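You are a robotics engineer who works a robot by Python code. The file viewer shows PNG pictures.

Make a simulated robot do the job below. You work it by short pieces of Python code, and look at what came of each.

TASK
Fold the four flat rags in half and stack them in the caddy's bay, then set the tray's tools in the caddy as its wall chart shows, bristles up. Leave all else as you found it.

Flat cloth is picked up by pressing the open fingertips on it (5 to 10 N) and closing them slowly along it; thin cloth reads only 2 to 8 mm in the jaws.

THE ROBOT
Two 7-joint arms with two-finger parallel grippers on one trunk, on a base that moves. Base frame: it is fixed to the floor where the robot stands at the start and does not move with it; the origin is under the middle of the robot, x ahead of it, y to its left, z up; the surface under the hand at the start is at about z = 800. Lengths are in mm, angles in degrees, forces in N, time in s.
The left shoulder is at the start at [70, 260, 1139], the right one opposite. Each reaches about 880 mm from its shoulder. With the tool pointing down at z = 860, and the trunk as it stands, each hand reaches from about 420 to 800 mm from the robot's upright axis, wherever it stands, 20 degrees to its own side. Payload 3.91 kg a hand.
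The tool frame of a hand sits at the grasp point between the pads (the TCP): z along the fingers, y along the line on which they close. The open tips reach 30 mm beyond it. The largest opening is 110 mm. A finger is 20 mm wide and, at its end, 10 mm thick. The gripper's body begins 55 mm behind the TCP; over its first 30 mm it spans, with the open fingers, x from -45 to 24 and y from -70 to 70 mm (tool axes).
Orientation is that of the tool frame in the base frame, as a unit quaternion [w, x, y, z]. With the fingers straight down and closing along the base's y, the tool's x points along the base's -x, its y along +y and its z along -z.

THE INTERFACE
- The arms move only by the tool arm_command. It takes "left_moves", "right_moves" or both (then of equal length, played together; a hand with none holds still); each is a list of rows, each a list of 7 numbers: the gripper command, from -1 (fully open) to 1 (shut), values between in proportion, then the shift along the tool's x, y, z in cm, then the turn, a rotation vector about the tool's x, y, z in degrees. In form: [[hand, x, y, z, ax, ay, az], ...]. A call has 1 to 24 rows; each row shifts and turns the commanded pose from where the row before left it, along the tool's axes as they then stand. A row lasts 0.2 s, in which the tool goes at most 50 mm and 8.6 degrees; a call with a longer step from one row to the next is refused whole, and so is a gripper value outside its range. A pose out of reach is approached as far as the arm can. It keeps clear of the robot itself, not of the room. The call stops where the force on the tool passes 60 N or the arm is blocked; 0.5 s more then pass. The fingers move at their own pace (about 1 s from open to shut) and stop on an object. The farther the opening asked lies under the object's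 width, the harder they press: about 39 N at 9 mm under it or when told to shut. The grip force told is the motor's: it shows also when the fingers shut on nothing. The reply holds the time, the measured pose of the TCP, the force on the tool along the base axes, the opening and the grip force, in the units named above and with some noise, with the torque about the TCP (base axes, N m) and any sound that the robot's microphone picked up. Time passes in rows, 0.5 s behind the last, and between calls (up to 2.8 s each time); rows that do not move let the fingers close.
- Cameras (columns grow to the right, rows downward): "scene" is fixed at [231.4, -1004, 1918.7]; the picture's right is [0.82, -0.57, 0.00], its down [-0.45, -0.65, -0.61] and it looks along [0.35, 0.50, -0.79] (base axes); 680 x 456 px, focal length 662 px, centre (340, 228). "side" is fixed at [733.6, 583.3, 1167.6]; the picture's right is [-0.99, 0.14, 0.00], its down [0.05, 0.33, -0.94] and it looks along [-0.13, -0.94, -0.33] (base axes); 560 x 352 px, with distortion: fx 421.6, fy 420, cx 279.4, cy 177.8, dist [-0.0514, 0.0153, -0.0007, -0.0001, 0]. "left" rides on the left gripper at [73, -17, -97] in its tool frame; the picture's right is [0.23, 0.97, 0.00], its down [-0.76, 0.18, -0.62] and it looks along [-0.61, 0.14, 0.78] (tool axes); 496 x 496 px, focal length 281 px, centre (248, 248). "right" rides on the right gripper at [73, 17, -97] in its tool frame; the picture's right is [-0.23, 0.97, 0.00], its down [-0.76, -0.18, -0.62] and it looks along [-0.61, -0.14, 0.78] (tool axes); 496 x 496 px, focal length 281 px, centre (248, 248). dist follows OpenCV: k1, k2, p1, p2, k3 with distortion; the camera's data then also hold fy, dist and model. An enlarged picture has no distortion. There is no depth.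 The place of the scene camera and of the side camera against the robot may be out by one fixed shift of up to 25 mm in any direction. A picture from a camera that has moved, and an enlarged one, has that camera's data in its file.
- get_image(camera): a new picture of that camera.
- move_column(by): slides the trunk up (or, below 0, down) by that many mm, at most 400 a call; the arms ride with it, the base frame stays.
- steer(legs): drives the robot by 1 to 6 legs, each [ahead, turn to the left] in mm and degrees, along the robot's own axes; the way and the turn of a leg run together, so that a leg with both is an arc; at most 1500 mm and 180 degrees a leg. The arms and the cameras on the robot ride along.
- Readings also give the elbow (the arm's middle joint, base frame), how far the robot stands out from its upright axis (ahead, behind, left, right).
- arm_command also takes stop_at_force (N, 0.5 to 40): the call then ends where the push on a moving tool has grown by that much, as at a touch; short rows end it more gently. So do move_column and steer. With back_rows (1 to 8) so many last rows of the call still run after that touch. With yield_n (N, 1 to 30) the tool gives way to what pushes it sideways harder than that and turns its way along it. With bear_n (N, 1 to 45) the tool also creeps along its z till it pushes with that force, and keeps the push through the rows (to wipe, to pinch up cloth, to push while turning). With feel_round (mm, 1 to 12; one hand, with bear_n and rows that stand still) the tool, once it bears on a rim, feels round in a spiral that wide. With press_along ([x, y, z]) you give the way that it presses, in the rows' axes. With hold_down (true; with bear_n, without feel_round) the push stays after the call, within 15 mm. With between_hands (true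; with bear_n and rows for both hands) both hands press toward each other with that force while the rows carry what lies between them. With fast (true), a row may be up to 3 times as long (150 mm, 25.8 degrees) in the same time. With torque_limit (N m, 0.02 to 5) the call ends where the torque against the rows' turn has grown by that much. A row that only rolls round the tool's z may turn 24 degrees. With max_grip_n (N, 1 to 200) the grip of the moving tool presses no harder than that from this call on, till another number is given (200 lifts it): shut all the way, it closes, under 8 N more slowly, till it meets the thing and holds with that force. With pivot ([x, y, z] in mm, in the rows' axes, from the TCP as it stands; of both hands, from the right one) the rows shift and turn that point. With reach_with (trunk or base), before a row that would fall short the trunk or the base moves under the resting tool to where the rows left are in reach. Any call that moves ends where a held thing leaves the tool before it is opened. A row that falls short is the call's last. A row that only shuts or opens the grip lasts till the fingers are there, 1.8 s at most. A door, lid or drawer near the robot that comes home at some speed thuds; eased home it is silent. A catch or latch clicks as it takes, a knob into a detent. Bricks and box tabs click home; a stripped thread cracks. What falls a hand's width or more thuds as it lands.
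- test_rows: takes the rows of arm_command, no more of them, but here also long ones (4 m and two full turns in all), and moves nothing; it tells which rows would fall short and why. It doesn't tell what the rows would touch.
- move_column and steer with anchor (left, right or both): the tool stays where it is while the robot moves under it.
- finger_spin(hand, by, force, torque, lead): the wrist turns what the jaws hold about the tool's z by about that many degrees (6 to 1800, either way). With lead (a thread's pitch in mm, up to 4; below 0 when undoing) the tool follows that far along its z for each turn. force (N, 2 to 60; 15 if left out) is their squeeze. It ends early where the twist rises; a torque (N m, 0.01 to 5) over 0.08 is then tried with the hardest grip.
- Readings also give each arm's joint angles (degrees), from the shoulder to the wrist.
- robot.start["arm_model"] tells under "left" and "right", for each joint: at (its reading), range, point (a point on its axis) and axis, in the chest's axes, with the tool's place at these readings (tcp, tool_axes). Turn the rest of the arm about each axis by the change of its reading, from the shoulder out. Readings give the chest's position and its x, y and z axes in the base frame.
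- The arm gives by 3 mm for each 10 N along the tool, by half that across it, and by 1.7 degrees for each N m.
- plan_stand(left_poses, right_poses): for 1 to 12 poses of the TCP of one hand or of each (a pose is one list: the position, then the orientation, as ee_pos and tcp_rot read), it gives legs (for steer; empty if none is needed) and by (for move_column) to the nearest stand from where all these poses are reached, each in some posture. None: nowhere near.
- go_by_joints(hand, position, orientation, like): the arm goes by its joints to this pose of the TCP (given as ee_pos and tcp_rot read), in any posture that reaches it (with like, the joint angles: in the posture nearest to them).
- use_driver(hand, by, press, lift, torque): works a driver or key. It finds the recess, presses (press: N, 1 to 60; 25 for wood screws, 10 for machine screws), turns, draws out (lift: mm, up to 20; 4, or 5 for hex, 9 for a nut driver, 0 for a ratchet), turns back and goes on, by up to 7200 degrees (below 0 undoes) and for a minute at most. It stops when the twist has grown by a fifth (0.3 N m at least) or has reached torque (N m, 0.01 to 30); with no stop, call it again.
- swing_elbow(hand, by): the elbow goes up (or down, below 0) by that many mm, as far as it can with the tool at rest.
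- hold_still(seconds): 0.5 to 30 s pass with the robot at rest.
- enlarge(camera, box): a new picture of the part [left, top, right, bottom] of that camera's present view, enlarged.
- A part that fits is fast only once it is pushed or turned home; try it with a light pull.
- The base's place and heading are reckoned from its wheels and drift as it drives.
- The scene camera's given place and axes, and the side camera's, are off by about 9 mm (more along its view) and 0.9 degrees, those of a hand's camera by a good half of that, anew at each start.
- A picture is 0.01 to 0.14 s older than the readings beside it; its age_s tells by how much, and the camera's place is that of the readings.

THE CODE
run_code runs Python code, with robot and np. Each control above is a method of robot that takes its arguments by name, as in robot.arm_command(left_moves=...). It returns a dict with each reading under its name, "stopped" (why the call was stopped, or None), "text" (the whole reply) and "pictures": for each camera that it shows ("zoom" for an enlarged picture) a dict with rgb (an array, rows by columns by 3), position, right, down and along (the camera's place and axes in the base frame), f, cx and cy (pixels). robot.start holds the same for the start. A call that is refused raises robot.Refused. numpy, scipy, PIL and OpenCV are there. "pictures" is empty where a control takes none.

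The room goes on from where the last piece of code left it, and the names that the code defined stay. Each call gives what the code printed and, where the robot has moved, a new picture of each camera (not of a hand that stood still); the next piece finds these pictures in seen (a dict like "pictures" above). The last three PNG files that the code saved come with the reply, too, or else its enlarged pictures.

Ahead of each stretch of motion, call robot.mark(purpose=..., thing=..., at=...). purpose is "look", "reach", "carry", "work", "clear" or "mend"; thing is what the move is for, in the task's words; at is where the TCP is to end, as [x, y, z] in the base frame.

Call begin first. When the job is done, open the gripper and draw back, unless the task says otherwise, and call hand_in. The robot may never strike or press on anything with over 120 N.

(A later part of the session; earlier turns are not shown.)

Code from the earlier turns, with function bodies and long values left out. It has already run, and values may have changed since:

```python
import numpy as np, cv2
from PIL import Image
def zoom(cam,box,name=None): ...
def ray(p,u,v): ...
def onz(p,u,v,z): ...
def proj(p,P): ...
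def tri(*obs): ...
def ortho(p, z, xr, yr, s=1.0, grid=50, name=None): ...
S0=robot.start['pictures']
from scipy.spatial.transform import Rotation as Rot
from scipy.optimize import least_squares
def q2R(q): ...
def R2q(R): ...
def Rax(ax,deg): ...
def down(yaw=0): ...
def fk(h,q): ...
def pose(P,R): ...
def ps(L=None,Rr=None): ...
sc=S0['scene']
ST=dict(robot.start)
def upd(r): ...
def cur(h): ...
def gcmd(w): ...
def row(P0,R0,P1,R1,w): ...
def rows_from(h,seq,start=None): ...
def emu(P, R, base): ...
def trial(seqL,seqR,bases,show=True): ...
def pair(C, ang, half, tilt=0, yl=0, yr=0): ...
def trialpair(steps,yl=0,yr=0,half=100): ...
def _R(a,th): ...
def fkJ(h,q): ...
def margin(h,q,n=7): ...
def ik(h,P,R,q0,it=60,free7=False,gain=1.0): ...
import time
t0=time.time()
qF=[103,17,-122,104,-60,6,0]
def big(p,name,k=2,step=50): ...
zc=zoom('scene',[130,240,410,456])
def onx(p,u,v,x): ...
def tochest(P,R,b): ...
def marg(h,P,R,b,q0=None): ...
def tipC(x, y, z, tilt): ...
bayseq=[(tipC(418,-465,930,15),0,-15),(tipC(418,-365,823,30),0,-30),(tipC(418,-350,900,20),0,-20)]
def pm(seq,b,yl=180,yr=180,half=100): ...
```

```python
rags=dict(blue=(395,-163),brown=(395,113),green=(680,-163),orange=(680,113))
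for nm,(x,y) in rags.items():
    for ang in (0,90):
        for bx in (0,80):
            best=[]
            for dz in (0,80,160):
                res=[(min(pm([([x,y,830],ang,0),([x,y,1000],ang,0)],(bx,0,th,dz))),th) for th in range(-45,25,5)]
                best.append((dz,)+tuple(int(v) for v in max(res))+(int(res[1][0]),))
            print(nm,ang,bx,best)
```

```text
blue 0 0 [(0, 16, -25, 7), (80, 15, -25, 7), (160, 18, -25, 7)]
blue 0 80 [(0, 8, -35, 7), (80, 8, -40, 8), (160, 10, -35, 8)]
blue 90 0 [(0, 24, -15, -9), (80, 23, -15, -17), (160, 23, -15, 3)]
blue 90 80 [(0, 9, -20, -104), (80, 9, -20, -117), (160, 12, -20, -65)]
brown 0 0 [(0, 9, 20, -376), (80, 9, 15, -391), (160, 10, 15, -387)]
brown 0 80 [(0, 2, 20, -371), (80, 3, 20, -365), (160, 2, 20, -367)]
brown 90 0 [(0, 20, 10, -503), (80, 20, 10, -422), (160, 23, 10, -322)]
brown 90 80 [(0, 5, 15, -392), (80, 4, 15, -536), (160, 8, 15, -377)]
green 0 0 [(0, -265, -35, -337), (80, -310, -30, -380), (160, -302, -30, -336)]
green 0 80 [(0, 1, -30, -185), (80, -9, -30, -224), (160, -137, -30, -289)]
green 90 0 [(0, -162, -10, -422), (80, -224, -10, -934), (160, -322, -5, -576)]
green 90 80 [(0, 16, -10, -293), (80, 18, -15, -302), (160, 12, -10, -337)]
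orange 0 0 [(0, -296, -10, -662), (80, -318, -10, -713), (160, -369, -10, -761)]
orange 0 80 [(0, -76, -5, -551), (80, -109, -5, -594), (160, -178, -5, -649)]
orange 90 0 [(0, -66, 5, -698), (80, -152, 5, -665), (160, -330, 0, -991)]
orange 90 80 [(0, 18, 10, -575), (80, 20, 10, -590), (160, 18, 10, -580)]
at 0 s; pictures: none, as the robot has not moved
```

```python
for th in (-34,-36,-38,-40):
    print(th,pm([([395,-163,830],0,0),([395,-163,990],0,0),(tipC(418,-465,930,20),0,-20)]+bayseq[1:],(0,0,th,0)))
b=(0,0,-38,0)
l,r=pair([395,-163,960],0,100,0,180,180)
mL=marg('left',*l,b); mR=marg('right',*r,b); print(mL,mR)
q0=np.array(ST['right_joint angles'])
for s in np.linspace(0,1,9):
    P,R,pts,_=fkJ('right',q0+(mR[1]-q0)*s); W=Rax([0,0,1],-38)
    print(np.round(W@P+[0,0,1139]),np.round(W@R[:,2],2),np.round(W@pts[3]+[0,0,1139]))
print('shelf',[np.round(onz(S0['right'],88,124,z)) for z in (0,200)], np.round(onz(S0['side'],272,93,900)))
LOG=[]
def keep(tag,pics=None):
    pics=pics or seen
    LOG.append(dict(tag=tag,pics={k:v for k,v in pics.items()},st=dict(ST)))
    return len(LOG)-1
keep('start',S0)
CMD={h:cur(h) for h in('left','right')}; W_={'left':110.,'right':110.}
def sync(*hs):
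    for h in hs or('left','right'): CMD[h]=cur(h)
def interp(A,B,s):
    return A[0]+(np.array(B[0])-A[0])*s, A[1]@Rot.from_rotvec(Rot.from_matrix(A[1].T@B[1]).as_rotvec()*s).as_matrix()
def brief(r):
    out=['t=%.1f stopped=%s'%(r['time'],r['stopped'])]
    for h in('left','right'):
        if h+'_ee_pos' in r:
            out.append('%s P=%s F=%s M=%s w=%s gf=%s q=%s'%(h,r[h+'_ee_pos'],r[h+'_contact_force'],r[h+'_moment'],r[h+'_grip_width'],r[h+'_gripper_force'],np.round(r[h+'_joint angles']).astype(int).tolist()))
    known=('stopped','text','time','pictures','trunk travel left (down, up)','stands out','chest axes')
    for k,v in r.items():
        if k not in known and not any(k==h+s for h in('left','right') for s in('_ee_pos','_tcp_rot','_contact_force','_moment','_grip_width','_gripper_force','_joint angles','_elbow')): out.append('%s: %s'%(k,v))
    print('\n'.join(out))
def play(L=None,R=None,test=False,quiet=False,**kw):
    # L,R: lists of (P,Rot,opening) one per row
    seqs={h:s for h,s in(('left',L),('right',R)) if s}
    n=len(next(iter(seqs.values()))); r=None
    if test:
        k=max(1,int(np.ceil(n/24))); idx=list(range(n-1,-1,-k))[::-1]
        r=robot.test_rows(**{h+'_moves':rows_from(h,[s[i] for i in idx],CMD[h]) for h,s in seqs.items()}); print('TEST',len(idx),r['text']); return r
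    parts=int(np.ceil(n/24)); cuts=np.linspace(0,n,parts+1).round().astype(int)
    for a,b_ in zip(cuts[:-1],cuts[1:]):
        r=upd(robot.arm_command(**{h+'_moves':rows_from(h,s[a:b_],CMD[h]) for h,s in seqs.items()},**kw))
        for h,s in seqs.items():
            CMD[h]=(np.array(s[b_-1][0],float),s[b_-1][1]); W_[h]=s[b_-1][2]
        if r['stopped'] or 'bear_n' in kw or 'yield_n' in kw:
            sync(*seqs)
        if r['stopped']: break
    if not quiet: brief(r)
    return r
def path(h,wps,vmax=40,wmax=8.0,n=None,smooth=2,start=None):
    # wps: list of (P,R,opening); rounded corners, eased ends
    s0=start or (CMD[h]+(W_[h],))
    pts=[s0]+[(np.array(p,float),R,w) for p,R,w in wps]
    seg=[max(np.linalg.norm(b[0]-a[0])/vmax,np.degrees(Rot.from_matrix(a[1].T@b[1]).magnitude())/wmax,1e-3) for a,b in zip(pts[:-1],pts[1:])]
    T=np.r_[0,np.cumsum(seg)]
    if n is None: n=int(np.ceil(T[-1]+1.0))
    v=np.ones(n); 
    if n>2: v[0]=v[-1]=0.5
    ts=np.cumsum(v)/v.sum()*T[-1]; out=[]
    for t in ts:
        i=min(np.searchsorted(T,t-1e-9)-1,len(seg)-1); i=max(i,0); s=(t-T[i])/seg[i]
        P,R=interp(pts[i],pts[i+1],s); out.append((P,R,pts[i][2]+(pts[i+1][2]-pts[i][2])*s))
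    if smooth and n>2:
        Ps=np.array([s0[0]]+[o[0] for o in out]); Q=Ps.copy(); Q[1:-1]=(Ps[:-2]+4*Ps[1:-1]+Ps[2:])/6
        out=[(Q[i+1],o[1],o[2]) for i,o in enumerate(out)]
    return out
def path2(wl,wr,**kw):
    n=max(len(path('left',wl,**kw)),len(path('right',wr,**kw)))
    return path('left',wl,n=n,**kw),path('right',wr,n=n,**kw)
```

```text
-34 [24. 11. 24. 17.  5. 17. 35. 11. 30. 20.]
-36 [24. 10. 24. 15. 10. 18. 38.  9. 31. 18.]
-38 [24.  8. 23. 13. 14. 18. 38.  8. 31. 16.]
-40 [23.  7. 23. 12. 18. 18. 37.  6. 31. 14.]
(23.32430059763478, array([ 122.31710962,   21.3364192 , -122.75600295,  111.98291957,
        -60.6756994 ,   20.60886761,   35.29311602]), array([ 533.33384095,   57.73821776, 1318.04792543])) (12.188811041985108, array([ 123.1278663 ,  -10.81118896, -104.26303208,  117.05042644,
        -56.69391732,   19.80354671,    1.63939194]), array([ 201.89188761, -359.72086335, 1332.31420858]))
[ -45. -632. 1043.] [ 0. -0. -1.] [-258. -518. 1357.]
[ -40. -618.  984.] [ 0.27  0.16 -0.95] [-322. -536. 1257.]
[  27. -581.  935.] [ 0.47  0.34 -0.82] [-317. -563. 1149.]
[ 130. -518.  924.] [ 0.53  0.52 -0.66] [-246. -593. 1069.]
[ 227. -430.  949.] [ 0.46  0.68 -0.57] [-132. -614. 1042.]
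[ 288. -324.  985.] [ 0.29  0.75 -0.6 ] [  -6. -609. 1075.]
[ 308. -226. 1003.] [ 0.1   0.67 -0.74] [ 104. -565. 1154.]
[ 301. -166.  990.] [-0.    0.4  -0.91] [ 175. -479. 1251.]
[ 295. -163.  960.] [-0. -0. -1.] [ 202. -360. 1333.]
shelf [array([  433., -1176.,     0.]), array([  406., -1059.,   200.])] [  492. -1367.   900.]
at 0 s; pictures: none, as the robot has not moved
```

```python
robot.mark(purpose='reach',thing='blue rag',at=[495,-163,980])
r=upd(robot.steer(legs=[[0,-37]])); brief(r); sync()
P0,R0=CMD['left']; P1=np.array([495,-163,980.])
yaw0=np.degrees(np.arctan2(-R0[1,0],-R0[0,0])); print(yaw0)
wl=[(P0+(P1-P0)*s,down(yaw0+(180-yaw0)*s),110+(60-110)*s) for s in(1/3,2/3,1)]
L=path('left',wl,wmax=8.3)
play(L,test=True)
```

```text
t=2.5 stopped=None
left P=[289.2, -257.3, 1148.7] F=[0.0, 0.1, 0.2] M=[-0.02, 0.01, 0.0] w=110.0 gf=0.1 q=[155, -6, -120, 102, -34, 55, -150]
right P=[-23.8, -633.2, 1041.8] F=[-0.1, 0.0, 0.2] M=[-0.01, -0.01, 0.01] w=110.0 gf=0.0 q=[-4, 125, 2, 119, -69, 29, 126]
robot x, y, heading: [-3.6, 0.9, -36.1]
chest position: [-0.5, -0.5, 1138.7]
-36.00011551210972
TEST 14 every row is in reach
at 2 s; pictures: scene, right, left, side
```

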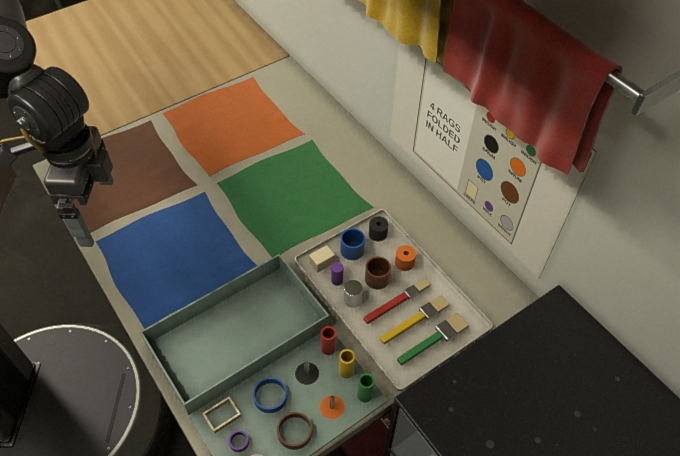

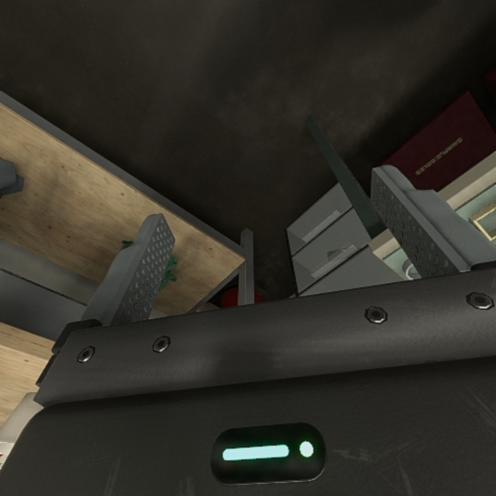

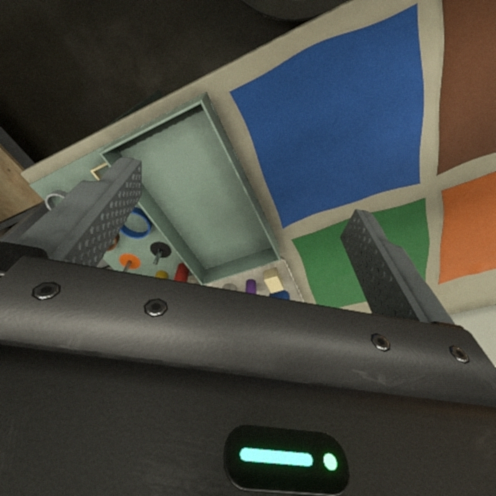

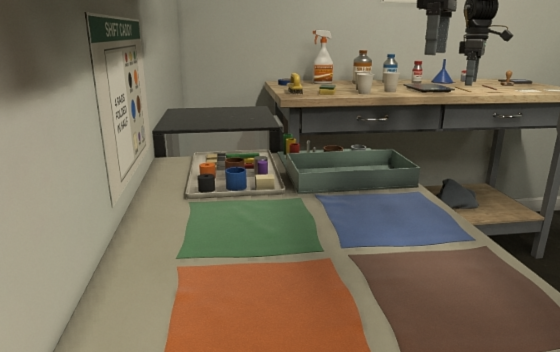

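```python
keep('turn1')
ZS={'tray':zoom('scene',[285,200,500,395]),'hold':zoom('scene',[190,310,400,456]),'bay':zoom('scene',[130,245,340,425]),'near':zoom('scene',[30,110,290,335]),'far':zoom('scene',[150,70,380,265])}
ZD={'tray':zoom('side',[180,135,300,205]),'bay':zoom('side',[270,125,430,205])}
robot.mark(purpose='reach',thing='blue rag',at=[495,-163,980])
r=play(L)
robot.mark(purpose='reach',thing='blue rag',at=[295,-163,980])
b=tuple(ST['robot x, y, heading'])+(0,)
mR=marg('right',np.array([295,-163,980.]),down(180),(0,0,-36.1,0)); print(mR)
try:
    r=upd(robot.go_by_joints(hand='right',position=[295,-163,980],orientation=R2q(down(180)),like=[float(v) for v in mR[1]])); brief(r); sync('right')
except robot.Refused as e: print('refused',e)
Image.fromarray(ZS['near']['rgb']).save('a.png')
```

```text
t=9.4 stopped=None
left P=[495.7, -162.5, 980.8] F=[0.0, -0.1, -0.1] M=[0.02, 0.0, 0.0] w=60.1 gf=0.1 q=[124, 19, -122, 110, -61, 24, 34]
right P=[-23.1, -633.0, 1042.0] F=[0.2, 0.4, 0.0] M=[-0.06, 0.03, 0.0] w=110.0 gf=0.1 q=[-4, 125, 2, 119, -69, 29, 126]
left joints allow a turn about the tool's z of: [210.0, -140.0]
robot x, y, heading: [-3.6, 0.9, -36.0]
chest position: [0.1, -0.3, 1139.7]
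(14.560547219379265, array([ 126.27706943,   -8.43945278, -103.89617054,  118.57166973,
        -55.45985821,   22.38474377,    3.41843616]), array([ 198.20491437, -360.31007478, 1351.52196729]))
t=14.5 stopped=None
left P=[495.8, -162.7, 980.7] F=[0.0, 0.1, 0.1] M=[-0.02, -0.01, 0.0] w=60.1 gf=0.1 q=[124, 19, -122, 110, -61, 24, 34]
right P=[295.1, -164.0, 979.6] F=[-0.2, 0.3, 0.8] M=[-0.05, -0.03, 0.0] w=110.0 gf=0.0 q=[126, -8, -104, 119, -56, 22, 3]
robot x, y, heading: [-3.5, 0.9, -36.0]
chest position: [0.3, -0.5, 1138.1]
at 14 s; pictures: scene, right, left, side, a.png
```

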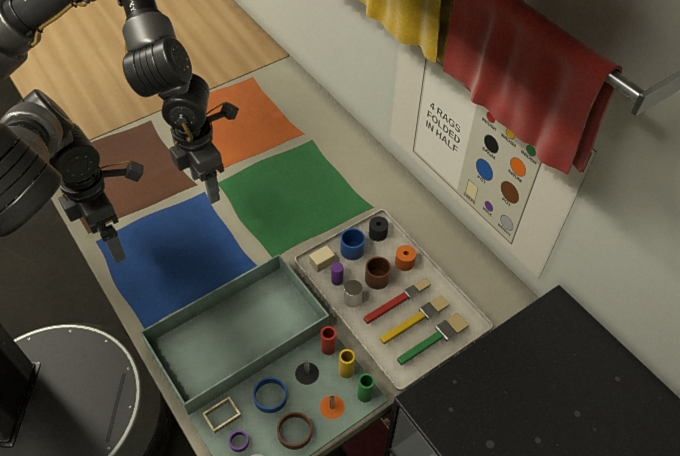

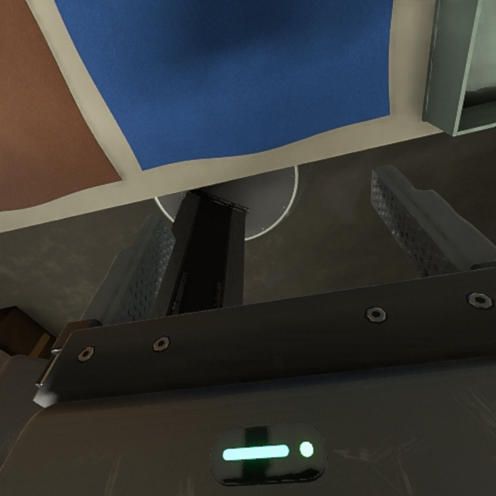

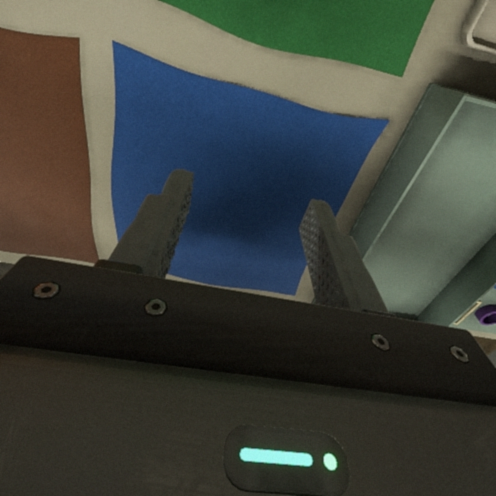

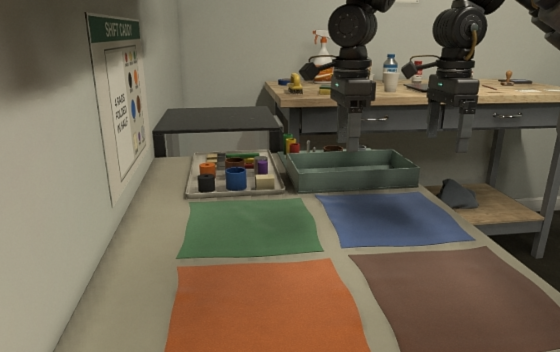

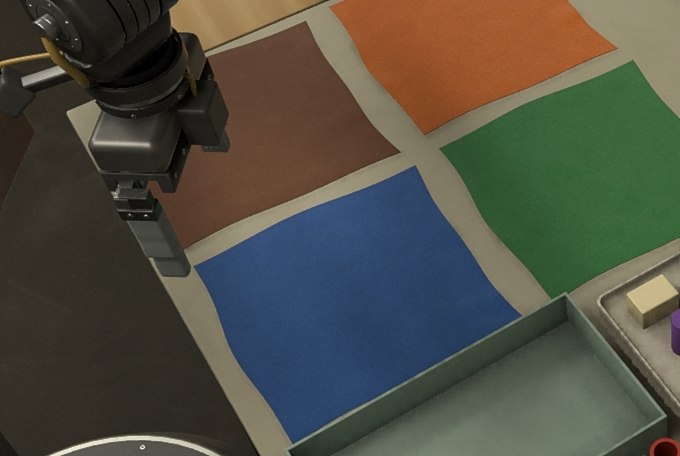

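```python
i=keep('overblue')
pl,pr=seen['left'],seen['right']; p1=LOG[1]['pics']['left']
def corner(p,u,v,win=4):
    g=cv2.cvtColor(p['rgb'],cv2.COLOR_RGB2GRAY).astype(np.float32)
    c=cv2.cornerSubPix(g,np.array([[[u-.5,v-.5]]],np.float32),(win,win),(-1,-1),(3,30,0.01))[0,0]+.5
    return float(c[0]),float(c[1])
for nm,p,pts in(('L',pl,[(113,40),(389,119)]),('R',pr,[(141,171),(389,115)]),('L1',p1,[(421,183),(283,227),(417,5),(231,92)])):
    print(nm,[np.round(onz(p,u,v,801),1) for u,v in pts])
print(tri((pl,113,40),(p1,421,183)),tri((pl,389,119),(p1,283,227)),tri((pr,141,171),(p1,417,5)),tri((pr,389,115),(p1,231,92)))
ortho(pl,801,(230,620),(-500,50),1.6,name='a.png');ortho(pr,801,(230,620),(-500,50),1.6,name='b.png');ortho(p1,801,(230,620),(-500,50),1.6,name='c.png');
```

```text
L [array([534. , -43.8, 801. ]), array([ 531.5, -288.3,  801. ])]
R [array([278.2, -45.8, 801. ]), array([ 276.7, -291.2,  801. ])]
L1 [array([530.4, -37.4, 801. ]), array([ 525.2, -284.1,  801. ]), array([281.4, -34.2, 801. ]), array([ 278.8, -279.1,  801. ])]
(array([533.03984084, -38.83412825, 796.44219841]), [3.1, 3.1]) (array([ 529.8889205 , -287.23974118,  797.03062354]), [3.0, 3.0]) (array([279.7630188 , -42.48421984, 806.45592167]), [5.4, 5.4]) (array([ 279.33544055, -281.44103615,  815.17116033]), [4.6, 4.6])
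at 14 s; pictures: a.png, b.png, c.png
```

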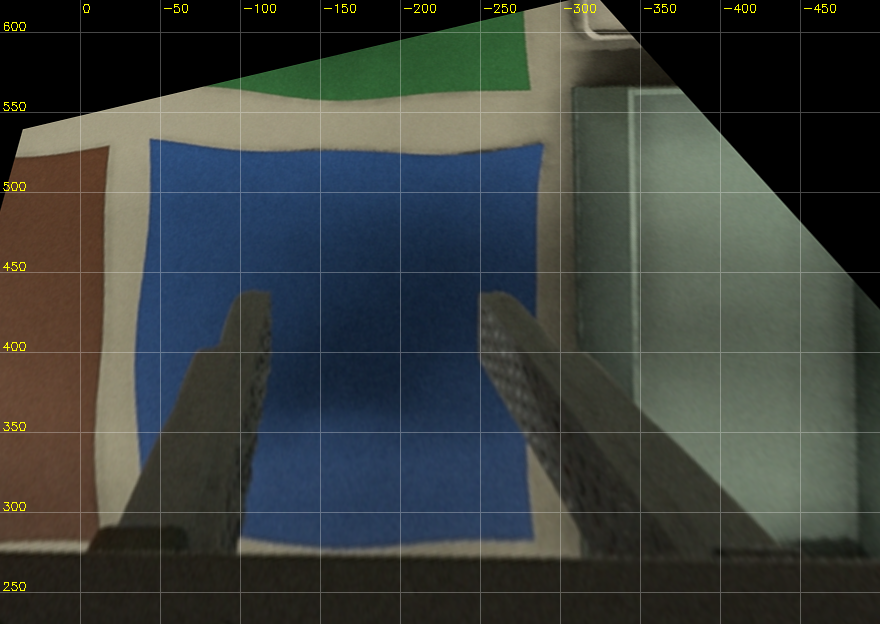

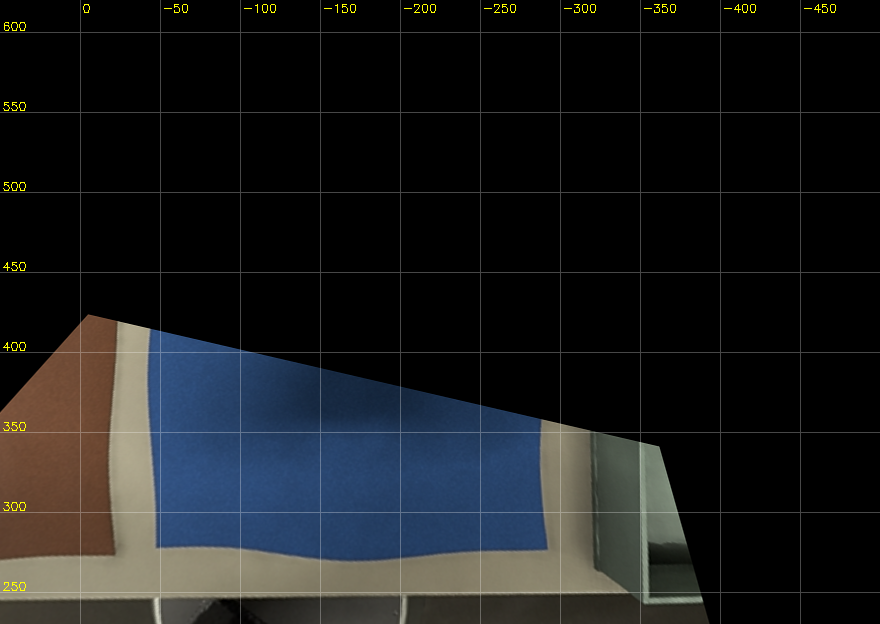

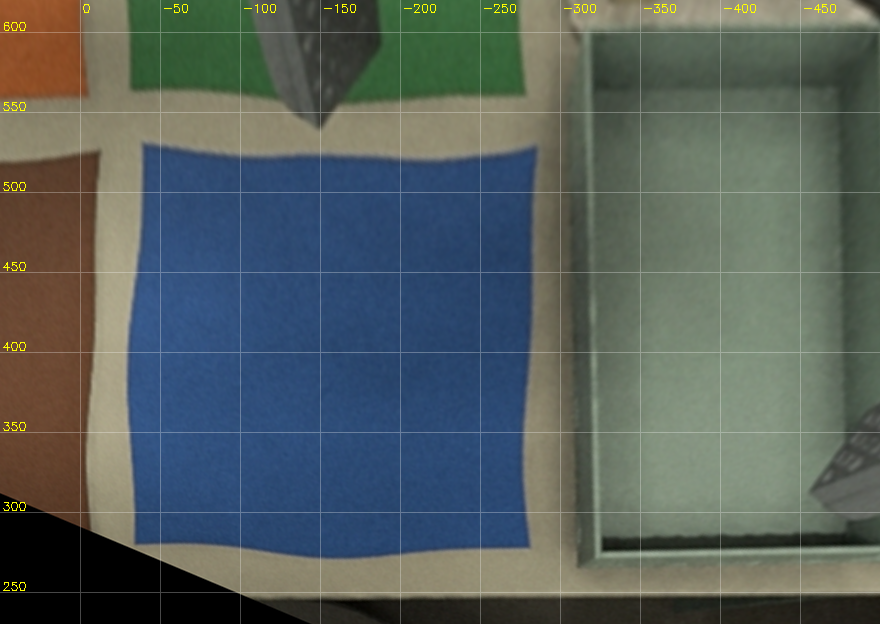

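```python
def hires(cam,k=3,box=None):
    base=robot.get_image(camera=cam)['pictures'][cam]
    H,W=base['rgb'].shape[:2]; tw,th=W/k,H/k
    x0,y0,x1,y1=box or (0,0,W,H)
    f=None; out=np.zeros((H*k,W*k,3),np.uint8)
    for j in range(k):
        for i in range(k):
            bx=[i*tw,j*th,(i+1)*tw,(j+1)*th]
            if bx[2]<=x0 or bx[0]>=x1 or bx[3]<=y0 or bx[1]>=y1: continue
            z=robot.enlarge(camera=cam,box=bx)['pictures']['zoom']
            F=base['f']*k; cx,cy=W*k/2,H*k/2
            U,V=np.meshgrid(np.arange(i*W,(i+1)*W)+.5,np.arange(j*H,(j+1)*H)+.5)
            mu=((U-cx)/F*z['f']+z['cx']-.5).astype(np.float32); mv=((V-cy)/F*z['f']+z['cy']-.5).astype(np.float32)
            out[j*H:(j+1)*H,i*W:(i+1)*W]=cv2.remap(z['rgb'],mu,mv,cv2.INTER_LINEAR,borderMode=cv2.BORDER_REPLICATE)
    p={kk:base[kk] for kk in('position','right','down','along')}; p.update(f=F,cx=cx,cy=cy,rgb=out,cam=cam)
    if cam in('left','right'): p['tcp']=cur(cam)
    return p
t0=time.time()
HL=hires('left',4,(0,0,496,372)); HR=hires('right',4,(0,0,496,372)); print(time.time()-t0)
def crop(p,box,name=None,k=1,gamma=1.0,pts=None,ticks=50):
    x0,y0,x1,y1=[int(v) for v in box]
    im=p['rgb'][max(y0,0):y1,max(x0,0):x1]; x0=max(x0,0); y0=max(y0,0)
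    im=(255*(im/255.)**gamma).astype(np.uint8)
    im=np.ascontiguousarray(cv2.resize(im,None,fx=k,fy=k,interpolation=cv2.INTER_CUBIC if k>=1 else cv2.INTER_AREA))
    if ticks:
        for x in range(-(-x0//ticks)*ticks,x1,ticks): c=int((x-x0)*k); cv2.line(im,(c,0),(c,6),(255,255,0),1); cv2.putText(im,str(x),(c+1,16),0,0.33,(255,255,0),1)
        for y in range(-(-y0//ticks)*ticks,y1,ticks): c=int((y-y0)*k); cv2.line(im,(0,c),(6,c),(255,255,0),1); cv2.putText(im,str(y),(7,c+4),0,0.33,(255,255,0),1)
    if pts is not None:
        for u,v in pts: cv2.drawMarker(im,(int(round((u-x0)*k-.5)),int(round((v-y0)*k-.5))),(255,0,255),cv2.MARKER_CROSS,9,1)
    if name: Image.fromarray(im).save(name)
    return im
def tips(h,w):
    P,R=cur(h); return [P+R@np.array([sx*10,sy*w/2,30]) for sx in(1,-1) for sy in(1,-1)]
crop(HL,(500,600,1500,1100),'a.png',1,0.6,proj(HL,tips('left',60.1)))
crop(HR,(500,600,1700,1100),'b.png',1,0.6,proj(HR,tips('right',110)))
crop(HL,(0,0,1984,1488),'c.png',0.5,0.7,ticks=200);
```

```text
6.310149431228638
at 14 s; pictures: a.png, b.png, c.png
```

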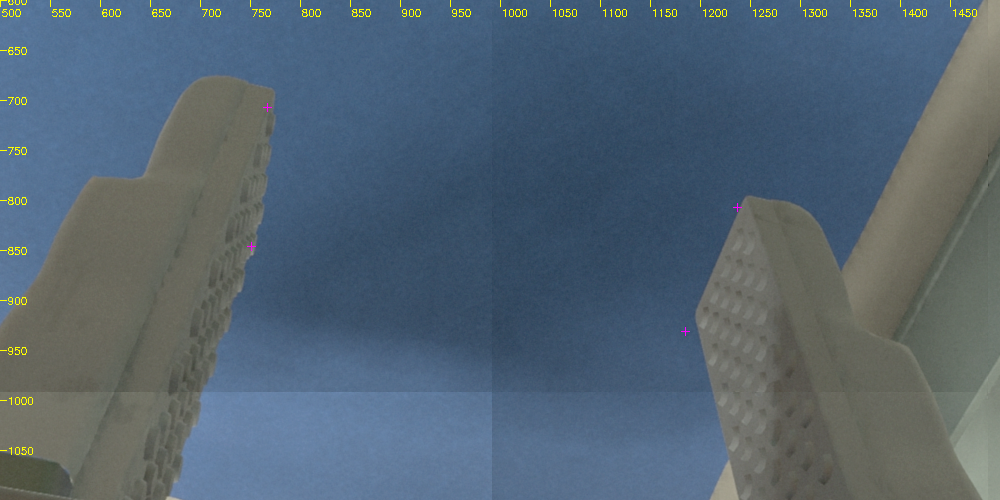

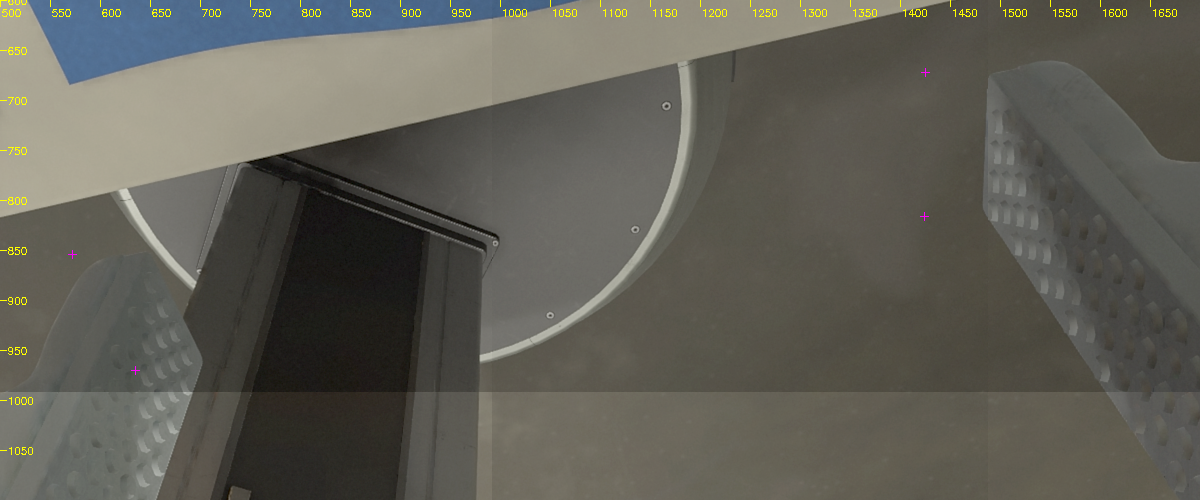

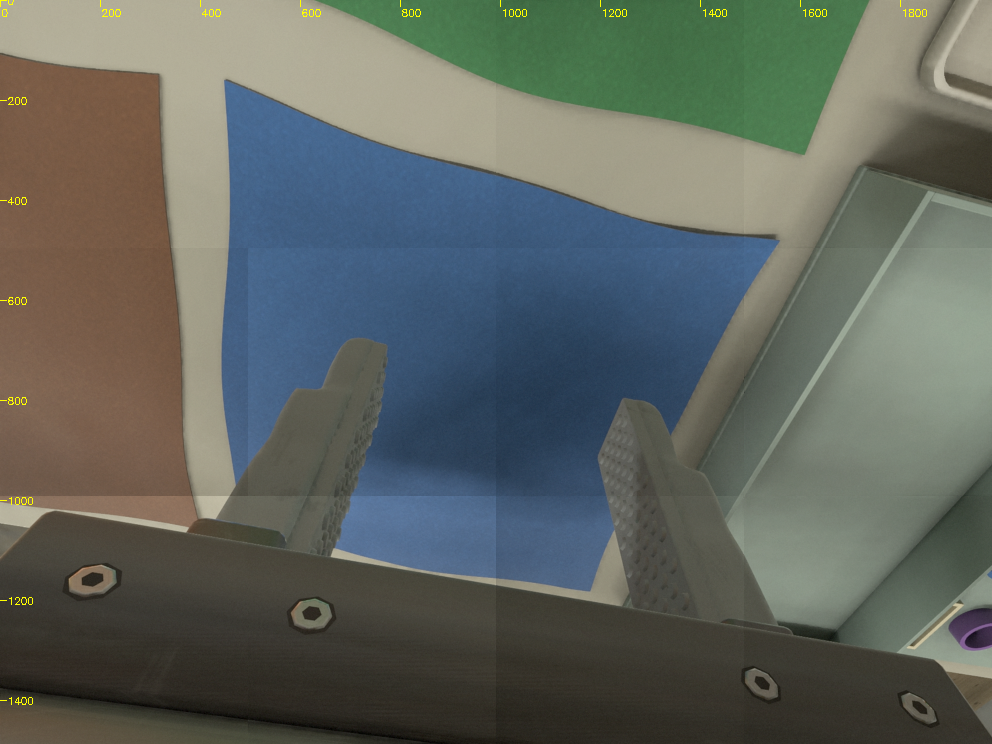

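```python
def cat(ims,name,cols=4):
    h=max(i.shape[0] for i in ims); w=max(i.shape[1] for i in ims); rows=-(-len(ims)//cols)
    out=np.zeros((rows*(h+4),cols*(w+4),3),np.uint8)
    for n,i in enumerate(ims): y,x=(n//cols)*(h+4),(n%cols)*(w+4); out[y:y+i.shape[0],x:x+i.shape[1]]=i
    Image.fromarray(out).save(name)
def show(p,pts,name,r=40,k=3,gamma=0.7,cols=4,ticks=20):
    cat([crop(p,(int(u)-r,int(v)-r,int(u)+r,int(v)+r),None,k,gamma,[(u,v)],ticks) for u,v in pts],name,cols)
show(HL,[(186,1160),(623,1227),(1524,1367),(1838,1415),(773,690),(1246,795),(1195,917),(451,158),(1558,480),(319,147),(1610,310),(1180,1181)],'a.png',gamma=0.6)
show(HR,[(344,1416),(646,1376),(1504,1259),(1918,1201),(648,851),(703,961),(1488,673),(1483,810),(566,684),(1556,460),(488,716),(1812,540)],'b.png',gamma=0.5)
crop(HR,(0,0,1984,1488),'c.png',0.5,0.7,ticks=200);
```

```text
at 14 s; pictures: a.png, b.png, c.png
```

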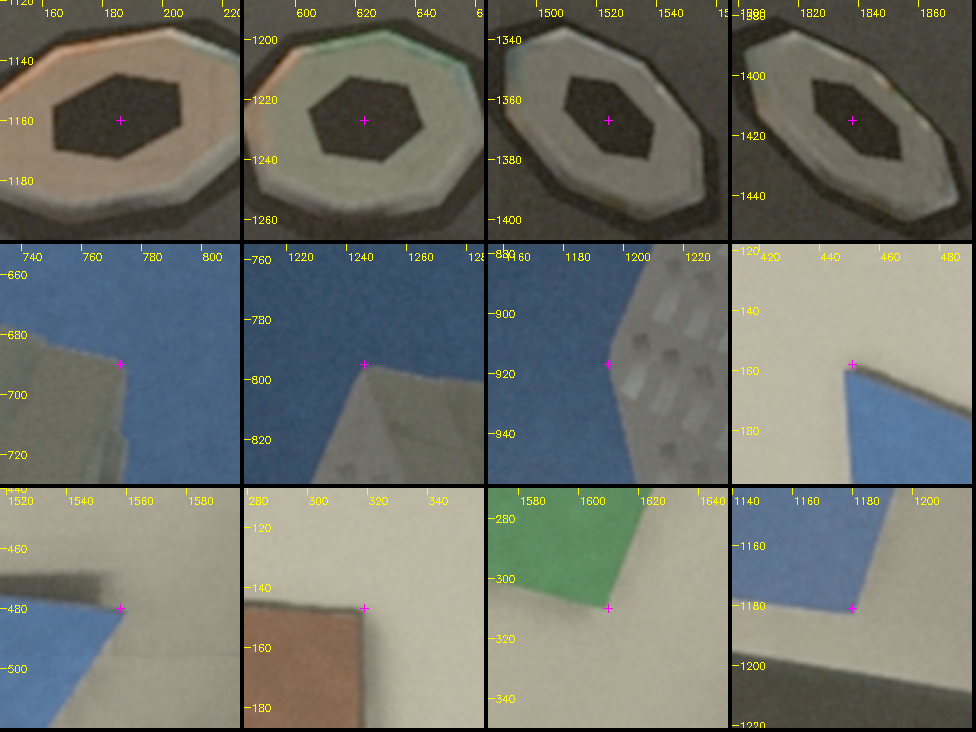

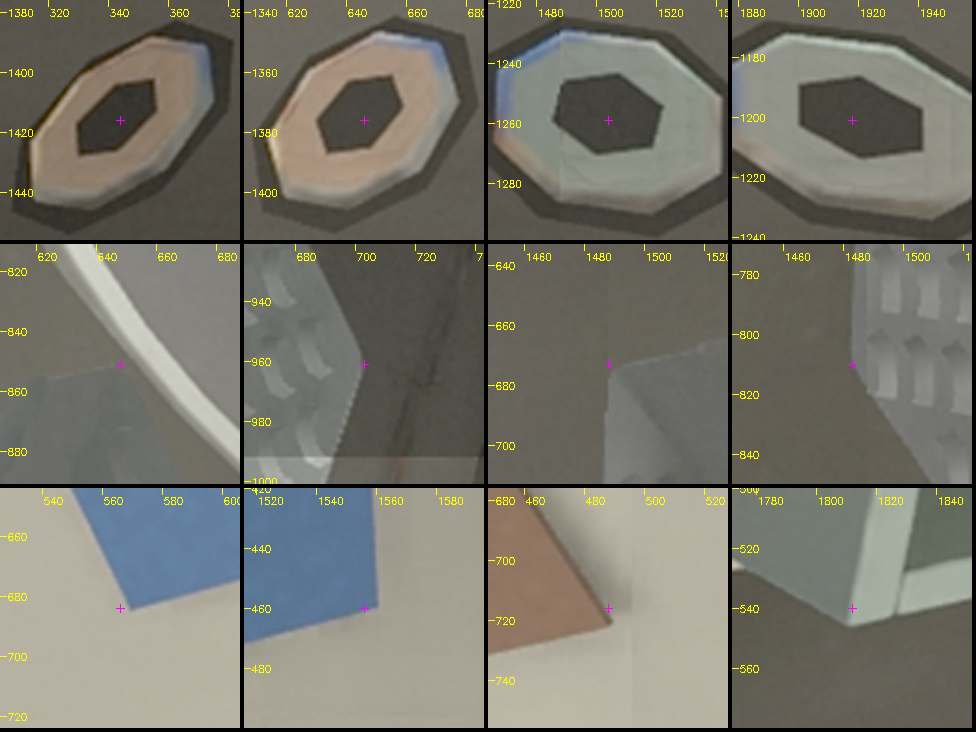

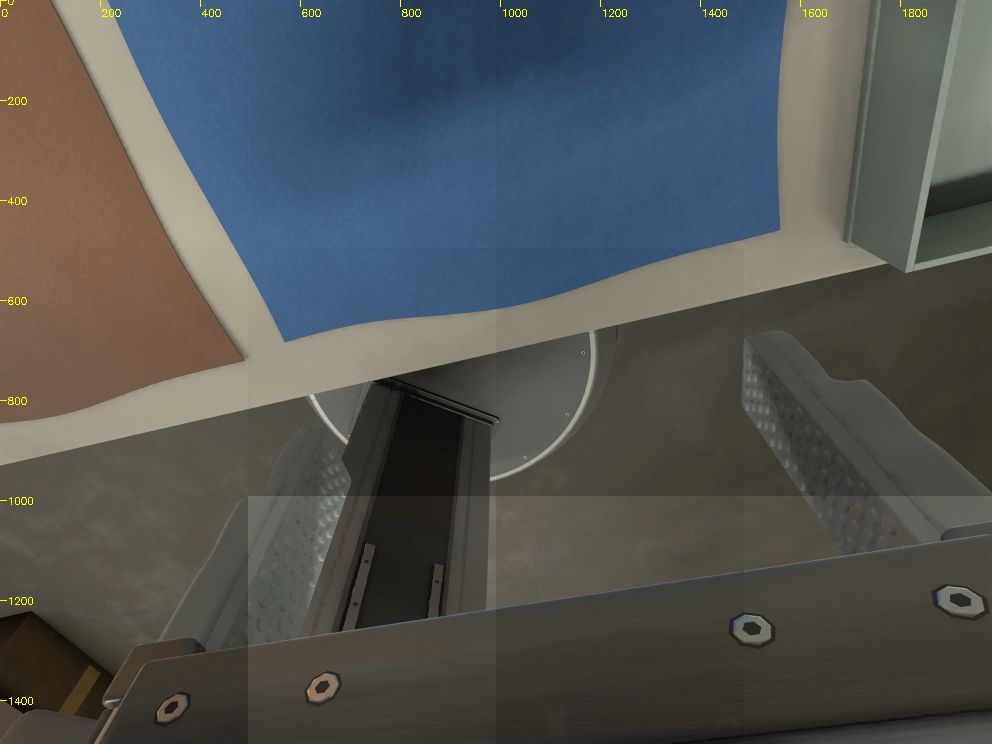

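```python
def camT(p): return np.array(p['position'],float),np.array([p['right'],p['down'],p['along']],float).T
def nominal(h):
    P,R=np.array(robot.start[h+'_ee_pos']),q2R(robot.start[h+'_tcp_rot']); c,C=camT(S0[h]); return R.T@(c-P),R.T@C
print(nominal('left'),nominal('right'))
def nom(h):
    s=1 if h=='left' else -1
    a=np.array([-0.6069,0.1434*s,0.7817]); a/=np.linalg.norm(a); r=np.array([0.23*s,0.9732,0]); r-=a*(r@a); r/=np.linalg.norm(r)
    return np.array([73.,-17.*s,-97.]),np.array([r,np.cross(a,r),a]).T
NOM={h:nom(h) for h in('left','right')}
CAL={c:np.zeros(6) for c in('left','right','scene','side')}
def fix(p,cam=None,cal=None,extra=None,stand=None):
    # picture with corrected camera pose; corrections are in the camera's own axes
    cam=cam or p['cam']; d=(cal or CAL)[cam]
    if extra is not None: d=d+extra
    c,C=camT(p); c=c+C@d[:3]; C=C@Rot.from_rotvec(np.radians(d[3:])).as_matrix()
    if stand is not None:
        Z=Rax([0,0,1],stand[2]); c=Z@c+[stand[0],stand[1],0]; C=Z@C
    q=dict(p); q.update(position=c,right=C[:,0],down=C[:,1],along=C[:,2]); return q
def toolcam(h,k=4):
    c,C=NOM[h]; return dict(position=c,right=C[:,0],down=C[:,1],along=C[:,2],f=280.7*k,cx=248.*k,cy=248.*k,cam=h)
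VIEWS=[]  # (picture, camera, stand id, {name:(u,v)}, sigma px)
GRIP={'left':dict(screws=[(185,1158.5),(623.5,1226.5),(1524.5,1366),(1839.5,1414.5)],tips=[((1,-1,60.1),(774,689)),((1,1,60.1),(1246,795)),((-1,1,60.1),(1195,917))]),
      'right':dict(screws=[(342.7,1414.7),(644.7,1373.7),(1504,1256.5),(1920.7,1199.7)],tips=[((1,-1,110),(648,851)),((-1,-1,110),(702.5,960)),((1,1,110),(1488.5,673.5)),((-1,1,110),(1483,810))])}
VIEWS.append((HL,'left',1,dict(bFL=(448.5,160),bFR=(1559.5,481),nFR=(318.5,149),gNR=(1609.5,310),bNR=(1180.5,1183)),1.5))
VIEWS.append((HR,'right',1,dict(bNL=(569.5,684.5),bNR=(1560.5,459.5),nNR=(489,721)),1.5))
VIEWS.append((p1,'left',1,dict(bFL=(421,183),bFR=(283,227),bNL=(417,5),bNR=(231,92)),1.0))
ZP={n:(801.5,1.5) for n in('bFL','bFR','nFR','gNR','bNR','bNL','nNR')}
PTS={}; STD={}
def BA(ref,verbose=True):
    names=sorted({n for v in VIEWS for n in v[3]}); stands=sorted({v[2] for v in VIEWS if v[2] is not None and v[2]!=ref}); cams=['left','right','scene','side']
    for n in names:
        if n not in PTS:
            ob=[(fix(v[0],v[1]),)+tuple(v[3][n]) for v in VIEWS if n in v[3]]
            PTS[n]=onz(*ob[0],ZP[n][0]) if n in ZP else (tri(*ob)[0] if len(ob)>1 else onz(*ob[0],820))
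    hv=[i for i,v in enumerate(VIEWS) if v[1] in('left','right')]
    x0=np.r_[np.concatenate([CAL[c] for c in cams]),[24,20,40,-65, 10,30,0],np.zeros(3*len(stands)),np.zeros(6*len(hv)),np.concatenate([PTS[n] for n in names])]
    def unpack(x):
        cal={c:x[6*i:6*i+6] for i,c in enumerate(cams)}; g=x[24:31]; k=31
        st={s:x[k+3*i:k+3*i+3] for i,s in enumerate(stands)}; k+=3*len(stands)
        ex={j:x[k+6*i:k+6*i+6] for i,j in enumerate(hv)}; k+=6*len(hv)
        return cal,g,st,ex,{n:x[k+3*i:k+3*i+3] for i,n in enumerate(names)}
    def res(x,rep=False):
        cal,g,st,ex,pt=unpack(x); out=[]
        for c in cams: out.append(cal[c]/(np.array([4,4,4,.5,.5,.5]) if c in('left','right') else np.array([15,15,15,.9,.9,.9])))
        out.append([(g[0]-24)/3,(g[4]-10)/.7,(g[5]-30)/.3,g[6]/.5])
        for h in('left','right'):
            p=fix(toolcam(h),h,cal)
            e=(proj(p,np.array([[g[0],y,g[3]] for y in(-g[2],-g[1],g[1],g[2])]))-GRIP[h]['screws']).ravel(); out.append(e/1.0)
            e2=(proj(p,np.array([[sx*g[4],sy*(w/2+g[6]),g[5]] for (sx,sy,w),_ in GRIP[h]['tips']]))-[uv for _,uv in GRIP[h]['tips']]).ravel(); out.append(e2/2.5)
            if rep: print(h,np.round(e,1),np.round(e2,1))
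        for s in st: out.append(st[s]/[8,8,1.5])
        for j in ex: out.append(ex[j]/[.5,.5,.5,.12,.12,.12])
        for j,(p,c,s,ob,sg) in enumerate(VIEWS):
            q=fix(p,c,cal,ex.get(j),st.get(s)); e=proj(q,np.array([pt[n] for n in ob]))-np.array(list(ob.values())); out.append(e.ravel()/sg)
            if rep: print(j,c,{n:np.round(ee,1).tolist() for n,ee in zip(ob,e) if np.abs(ee).max()>1.5*sg},'rms %.2f'%np.sqrt((e**2).mean()))
        out.append([(pt[n][2]-ZP[n][0])/ZP[n][1] if n in ZP else (pt[n][2]-820)/200 for n in names])
        return np.concatenate(out)
    s=least_squares(res,x0,loss='soft_l1',f_scale=2.0,x_scale='jac',max_nfev=60)
    cal,g,st,ex,pt=unpack(s.x); CAL.update(cal); PTS.update(pt); STD.clear(); STD.update(st)
    if verbose:
        res(s.x,True); print({c:np.round(v,2).tolist() for c,v in cal.items()},np.round(g,2),{k:np.round(v,2).tolist() for k,v in st.items()})
        print({n:np.round(v,1).tolist() for n,v in pt.items()})
    return ex
BA(1);
ortho(fix(HL),801.5,(230,620),(-500,50),1.6,name='a.png');ortho(fix(HR),801.5,(230,620),(-500,50),1.6,name='b.png');
```

```text
(array([ 73.73465793, -17.15793068, -97.33465793]), array([[ 0.22735274, -0.76175772, -0.60668362],
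       [ 0.97385571,  0.17872268,  0.14042243],
       [ 0.00144726, -0.62274228,  0.78238362]])) (array([ 72.17062292,  17.51145875, -97.9       ]), array([[-0.22660617, -0.76101431, -0.60797034],
       [ 0.97391421, -0.17705737, -0.14136926],
       [ 0.        , -0.6242    ,  0.7813    ]]))
left [-0.2  0.   0.2 -0.   0.1 -0.1 -0.2  0.1] [ 2.1  0.4 -0.7  0.1 -1.3 -1.5]
right [ 0.2  0.1 -0.2 -0.  -0.  -0.1 -0.  -0.1] [-1.  -0.4 -0.4  1.3  1.3  0.   0.9  0.4]
0 left {} rms 0.22
1 right {} rms 0.42
2 left {} rms 0.63
{'left': [-0.69, 3.17, -0.25, 0.05, -0.13, -0.42], 'right': [-8.23, 0.76, -4.53, -0.09, -0.18, -0.18], 'scene': [-0.0, -0.0, -0.0, 0.0, 0.0, 0.0], 'side': [-0.0, -0.0, -0.0, -0.0, -0.0, -0.0]} [ 23.15  24.96  45.47 -62.56   9.69  30.06   0.21] {}
{'bFL': [530.2, -40.5, 801.4], 'bFR': [528.6, -288.4, 801.3], 'bNL': [280.9, -36.9, 802.3], 'bNR': [279.9, -284.1, 801.9], 'gNR': [561.8, -280.3, 801.5], 'nFR': [526.0, -15.5, 801.5], 'nNR': [275.9, -10.5, 801.5]}
at 14 s; pictures: a.png, b.png
```

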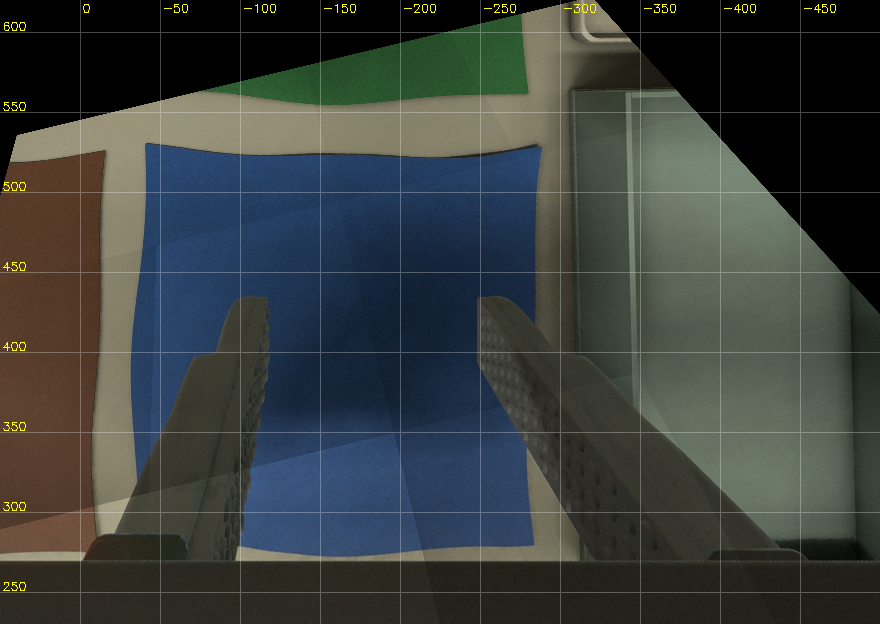

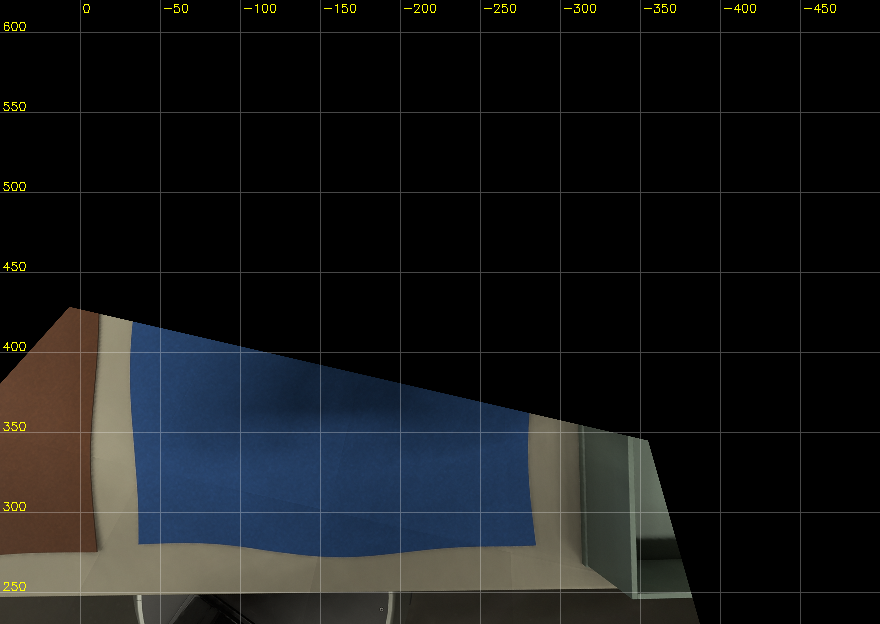

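```python
robot.mark(purpose='reach',thing='blue rag',at=[498,-162.5,832])
gl=np.array([498,-162.5,0]); gr=np.array([299,-159.5,0]); Z=np.array([0,0,1.]); Rg=down(180-0.8)
L,R=path2([(gl+Z*880,Rg,56),(gl+Z*837,Rg,56)],[(gr+Z*880,Rg,56),(gr+Z*837,Rg,56)],vmax=30)
r=play(L,R)
r=play([CMD['left']+(56,)]*5,[CMD['right']+(56,)]*5,bear_n=7)
print(r['text'])
```

```text
t=16.1 stopped=None
left P=[498.6, -162.1, 837.9] F=[-0.2, 0.0, 0.3] M=[0.01, -0.02, 0.0] w=56.1 gf=0.1 q=[108, 17, -128, 106, -54, 8, 32]
right P=[298.9, -159.7, 836.7] F=[-0.1, -0.3, 0.4] M=[0.03, -0.01, 0.0] w=55.9 gf=0.1 q=[109, -16, -118, 114, -53, 4, 2]
left joints allow a turn about the tool's z of: [210.0, -140.0]
right joints allow a turn about the tool's z of: [170.0, -130.0]
robot x, y, heading: [-3.5, 0.9, -36.0]
chest position: [0.3, -0.1, 1139.4]
t=17.3 stopped=None
left P=[499.0, -161.9, 831.3] F=[0.1, 0.6, 7.1] M=[0.04, -0.07, 0.0] w=56.1 gf=0.0 q=[107, 17, -128, 106, -54, 7, 31]
right P=[299.1, -159.6, 831.6] F=[0.0, -0.6, 8.3] M=[0.02, 0.07, 0.01] w=55.9 gf=0.2 q=[108, -16, -118, 114, -53, 4, 2]
left_mean force: [0.43, 0.01, 2.2]
right_mean force: [0.26, -0.07, 2.39]
left joints allow a turn about the tool's z of: [210.0, -140.0]
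right joints allow a turn about the tool's z of: [170.0, -130.0]
robot x, y, heading: [-3.5, 0.9, -36.0]
chest position: [-0.8, 0.3, 1139.7]
time: 17.3
left_ee_pos: [499.0, -161.9, 831.3]
left_tcp_rot: [0.0, 1.0, -0.005, 0.002]
left_contact_force: [0.1, 0.6, 7.1]
left_mean force: [0.43, 0.01, 2.2]
left_moment: [0.04, -0.07, 0.0]
left_grip_width: 56.1
left_gripper_force: 0.0
left_joint angles: [107.0, 16.7, -128.3, 106.0, -54.1, 7.0, 31.4]
left_elbow: [550.0, 27.0, 1229.0]
right_ee_pos: [299.1, -159.6, 831.6]
right_tcp_rot: [0.001, 1.0, -0.009, 0.001]
right_contact_force: [0.0, -0.6, 8.3]
right_mean force: [0.26, -0.07, 2.39]
right_moment: [0.02, 0.07, 0.01]
right_grip_width: 55.9
right_gripper_force: 0.2
right_joint angles: [108.4, -16.5, -118.4, 113.9, -52.7, 3.5, 2.0]
right_elbow: [258.0, -344.0, 1238.0]
left joints allow a turn about the tool's z of: [210.0, -140.0]
right joints allow a turn about the tool's z of: [170.0, -130.0]
trunk travel left (down, up): [-649.0, 291.0]
robot x, y, heading: [-3.5, 0.9, -36.0]
stands out: [570.0, 280.0, 420.0, 330.0]
chest position: [-0.8, 0.3, 1139.7]
chest axes: [[0.8085, -0.5885, 0.0009], [0.5885, 0.8085, 0.0003], [-0.0009, 0.0003, 1.0]]
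at 17 s; pictures: scene, right, left, side
```

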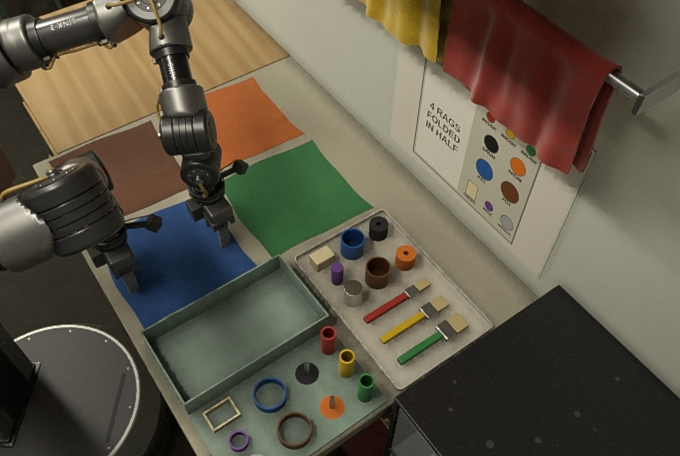

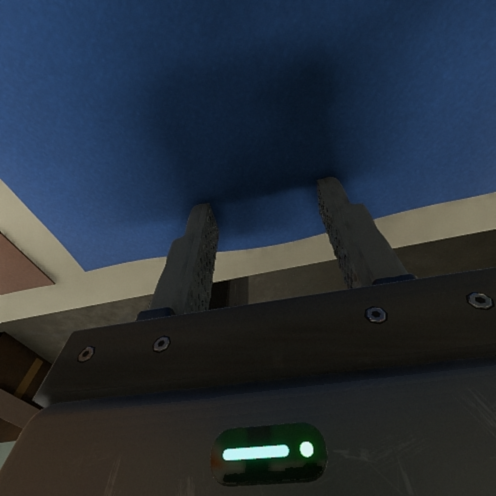

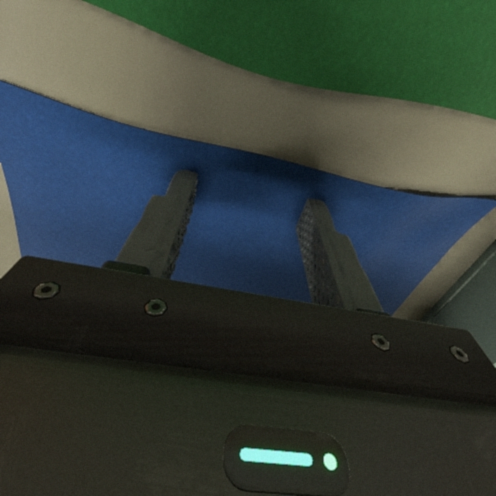

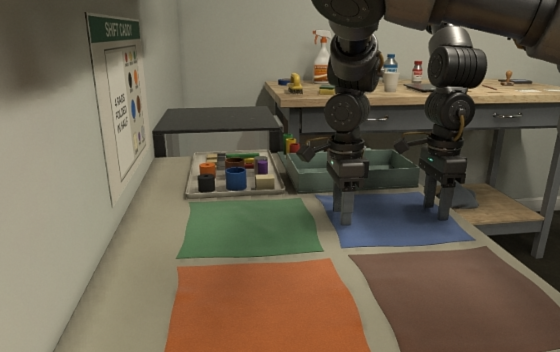

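```python
robot.mark(purpose='work',thing='blue rag',at=[499,-162,831])
ws=[56,50,44,38,32,26,20,14,0,0]
r=play([CMD['left']+(w,) for w in ws],[CMD['right']+(w,) for w in ws],bear_n=7)
```

```text
t=26.2 stopped=None
left P=[497.9, -162.0, 831.3] F=[0.8, 0.7, 6.0] M=[0.03, 0.0, -0.01] w=2.3 gf=39.0 q=[107, 17, -128, 106, -54, 7, 32]
right P=[299.2, -158.6, 831.5] F=[-0.8, -0.9, 9.2] M=[-0.05, 0.04, 0.0] w=2.1 gf=39.1 q=[108, -17, -118, 114, -53, 4, 2]
left_mean force: [0.07, 0.18, 6.92]
right_mean force: [0.57, 0.29, 6.91]
left joints allow a turn about the tool's z of: [210.0, -140.0]
right joints allow a turn about the tool's z of: [170.0, -130.0]
robot x, y, heading: [-3.5, 0.9, -36.0]
chest position: [-0.7, 0.3, 1139.4]
at 26 s; pictures: scene, right, left, side
```

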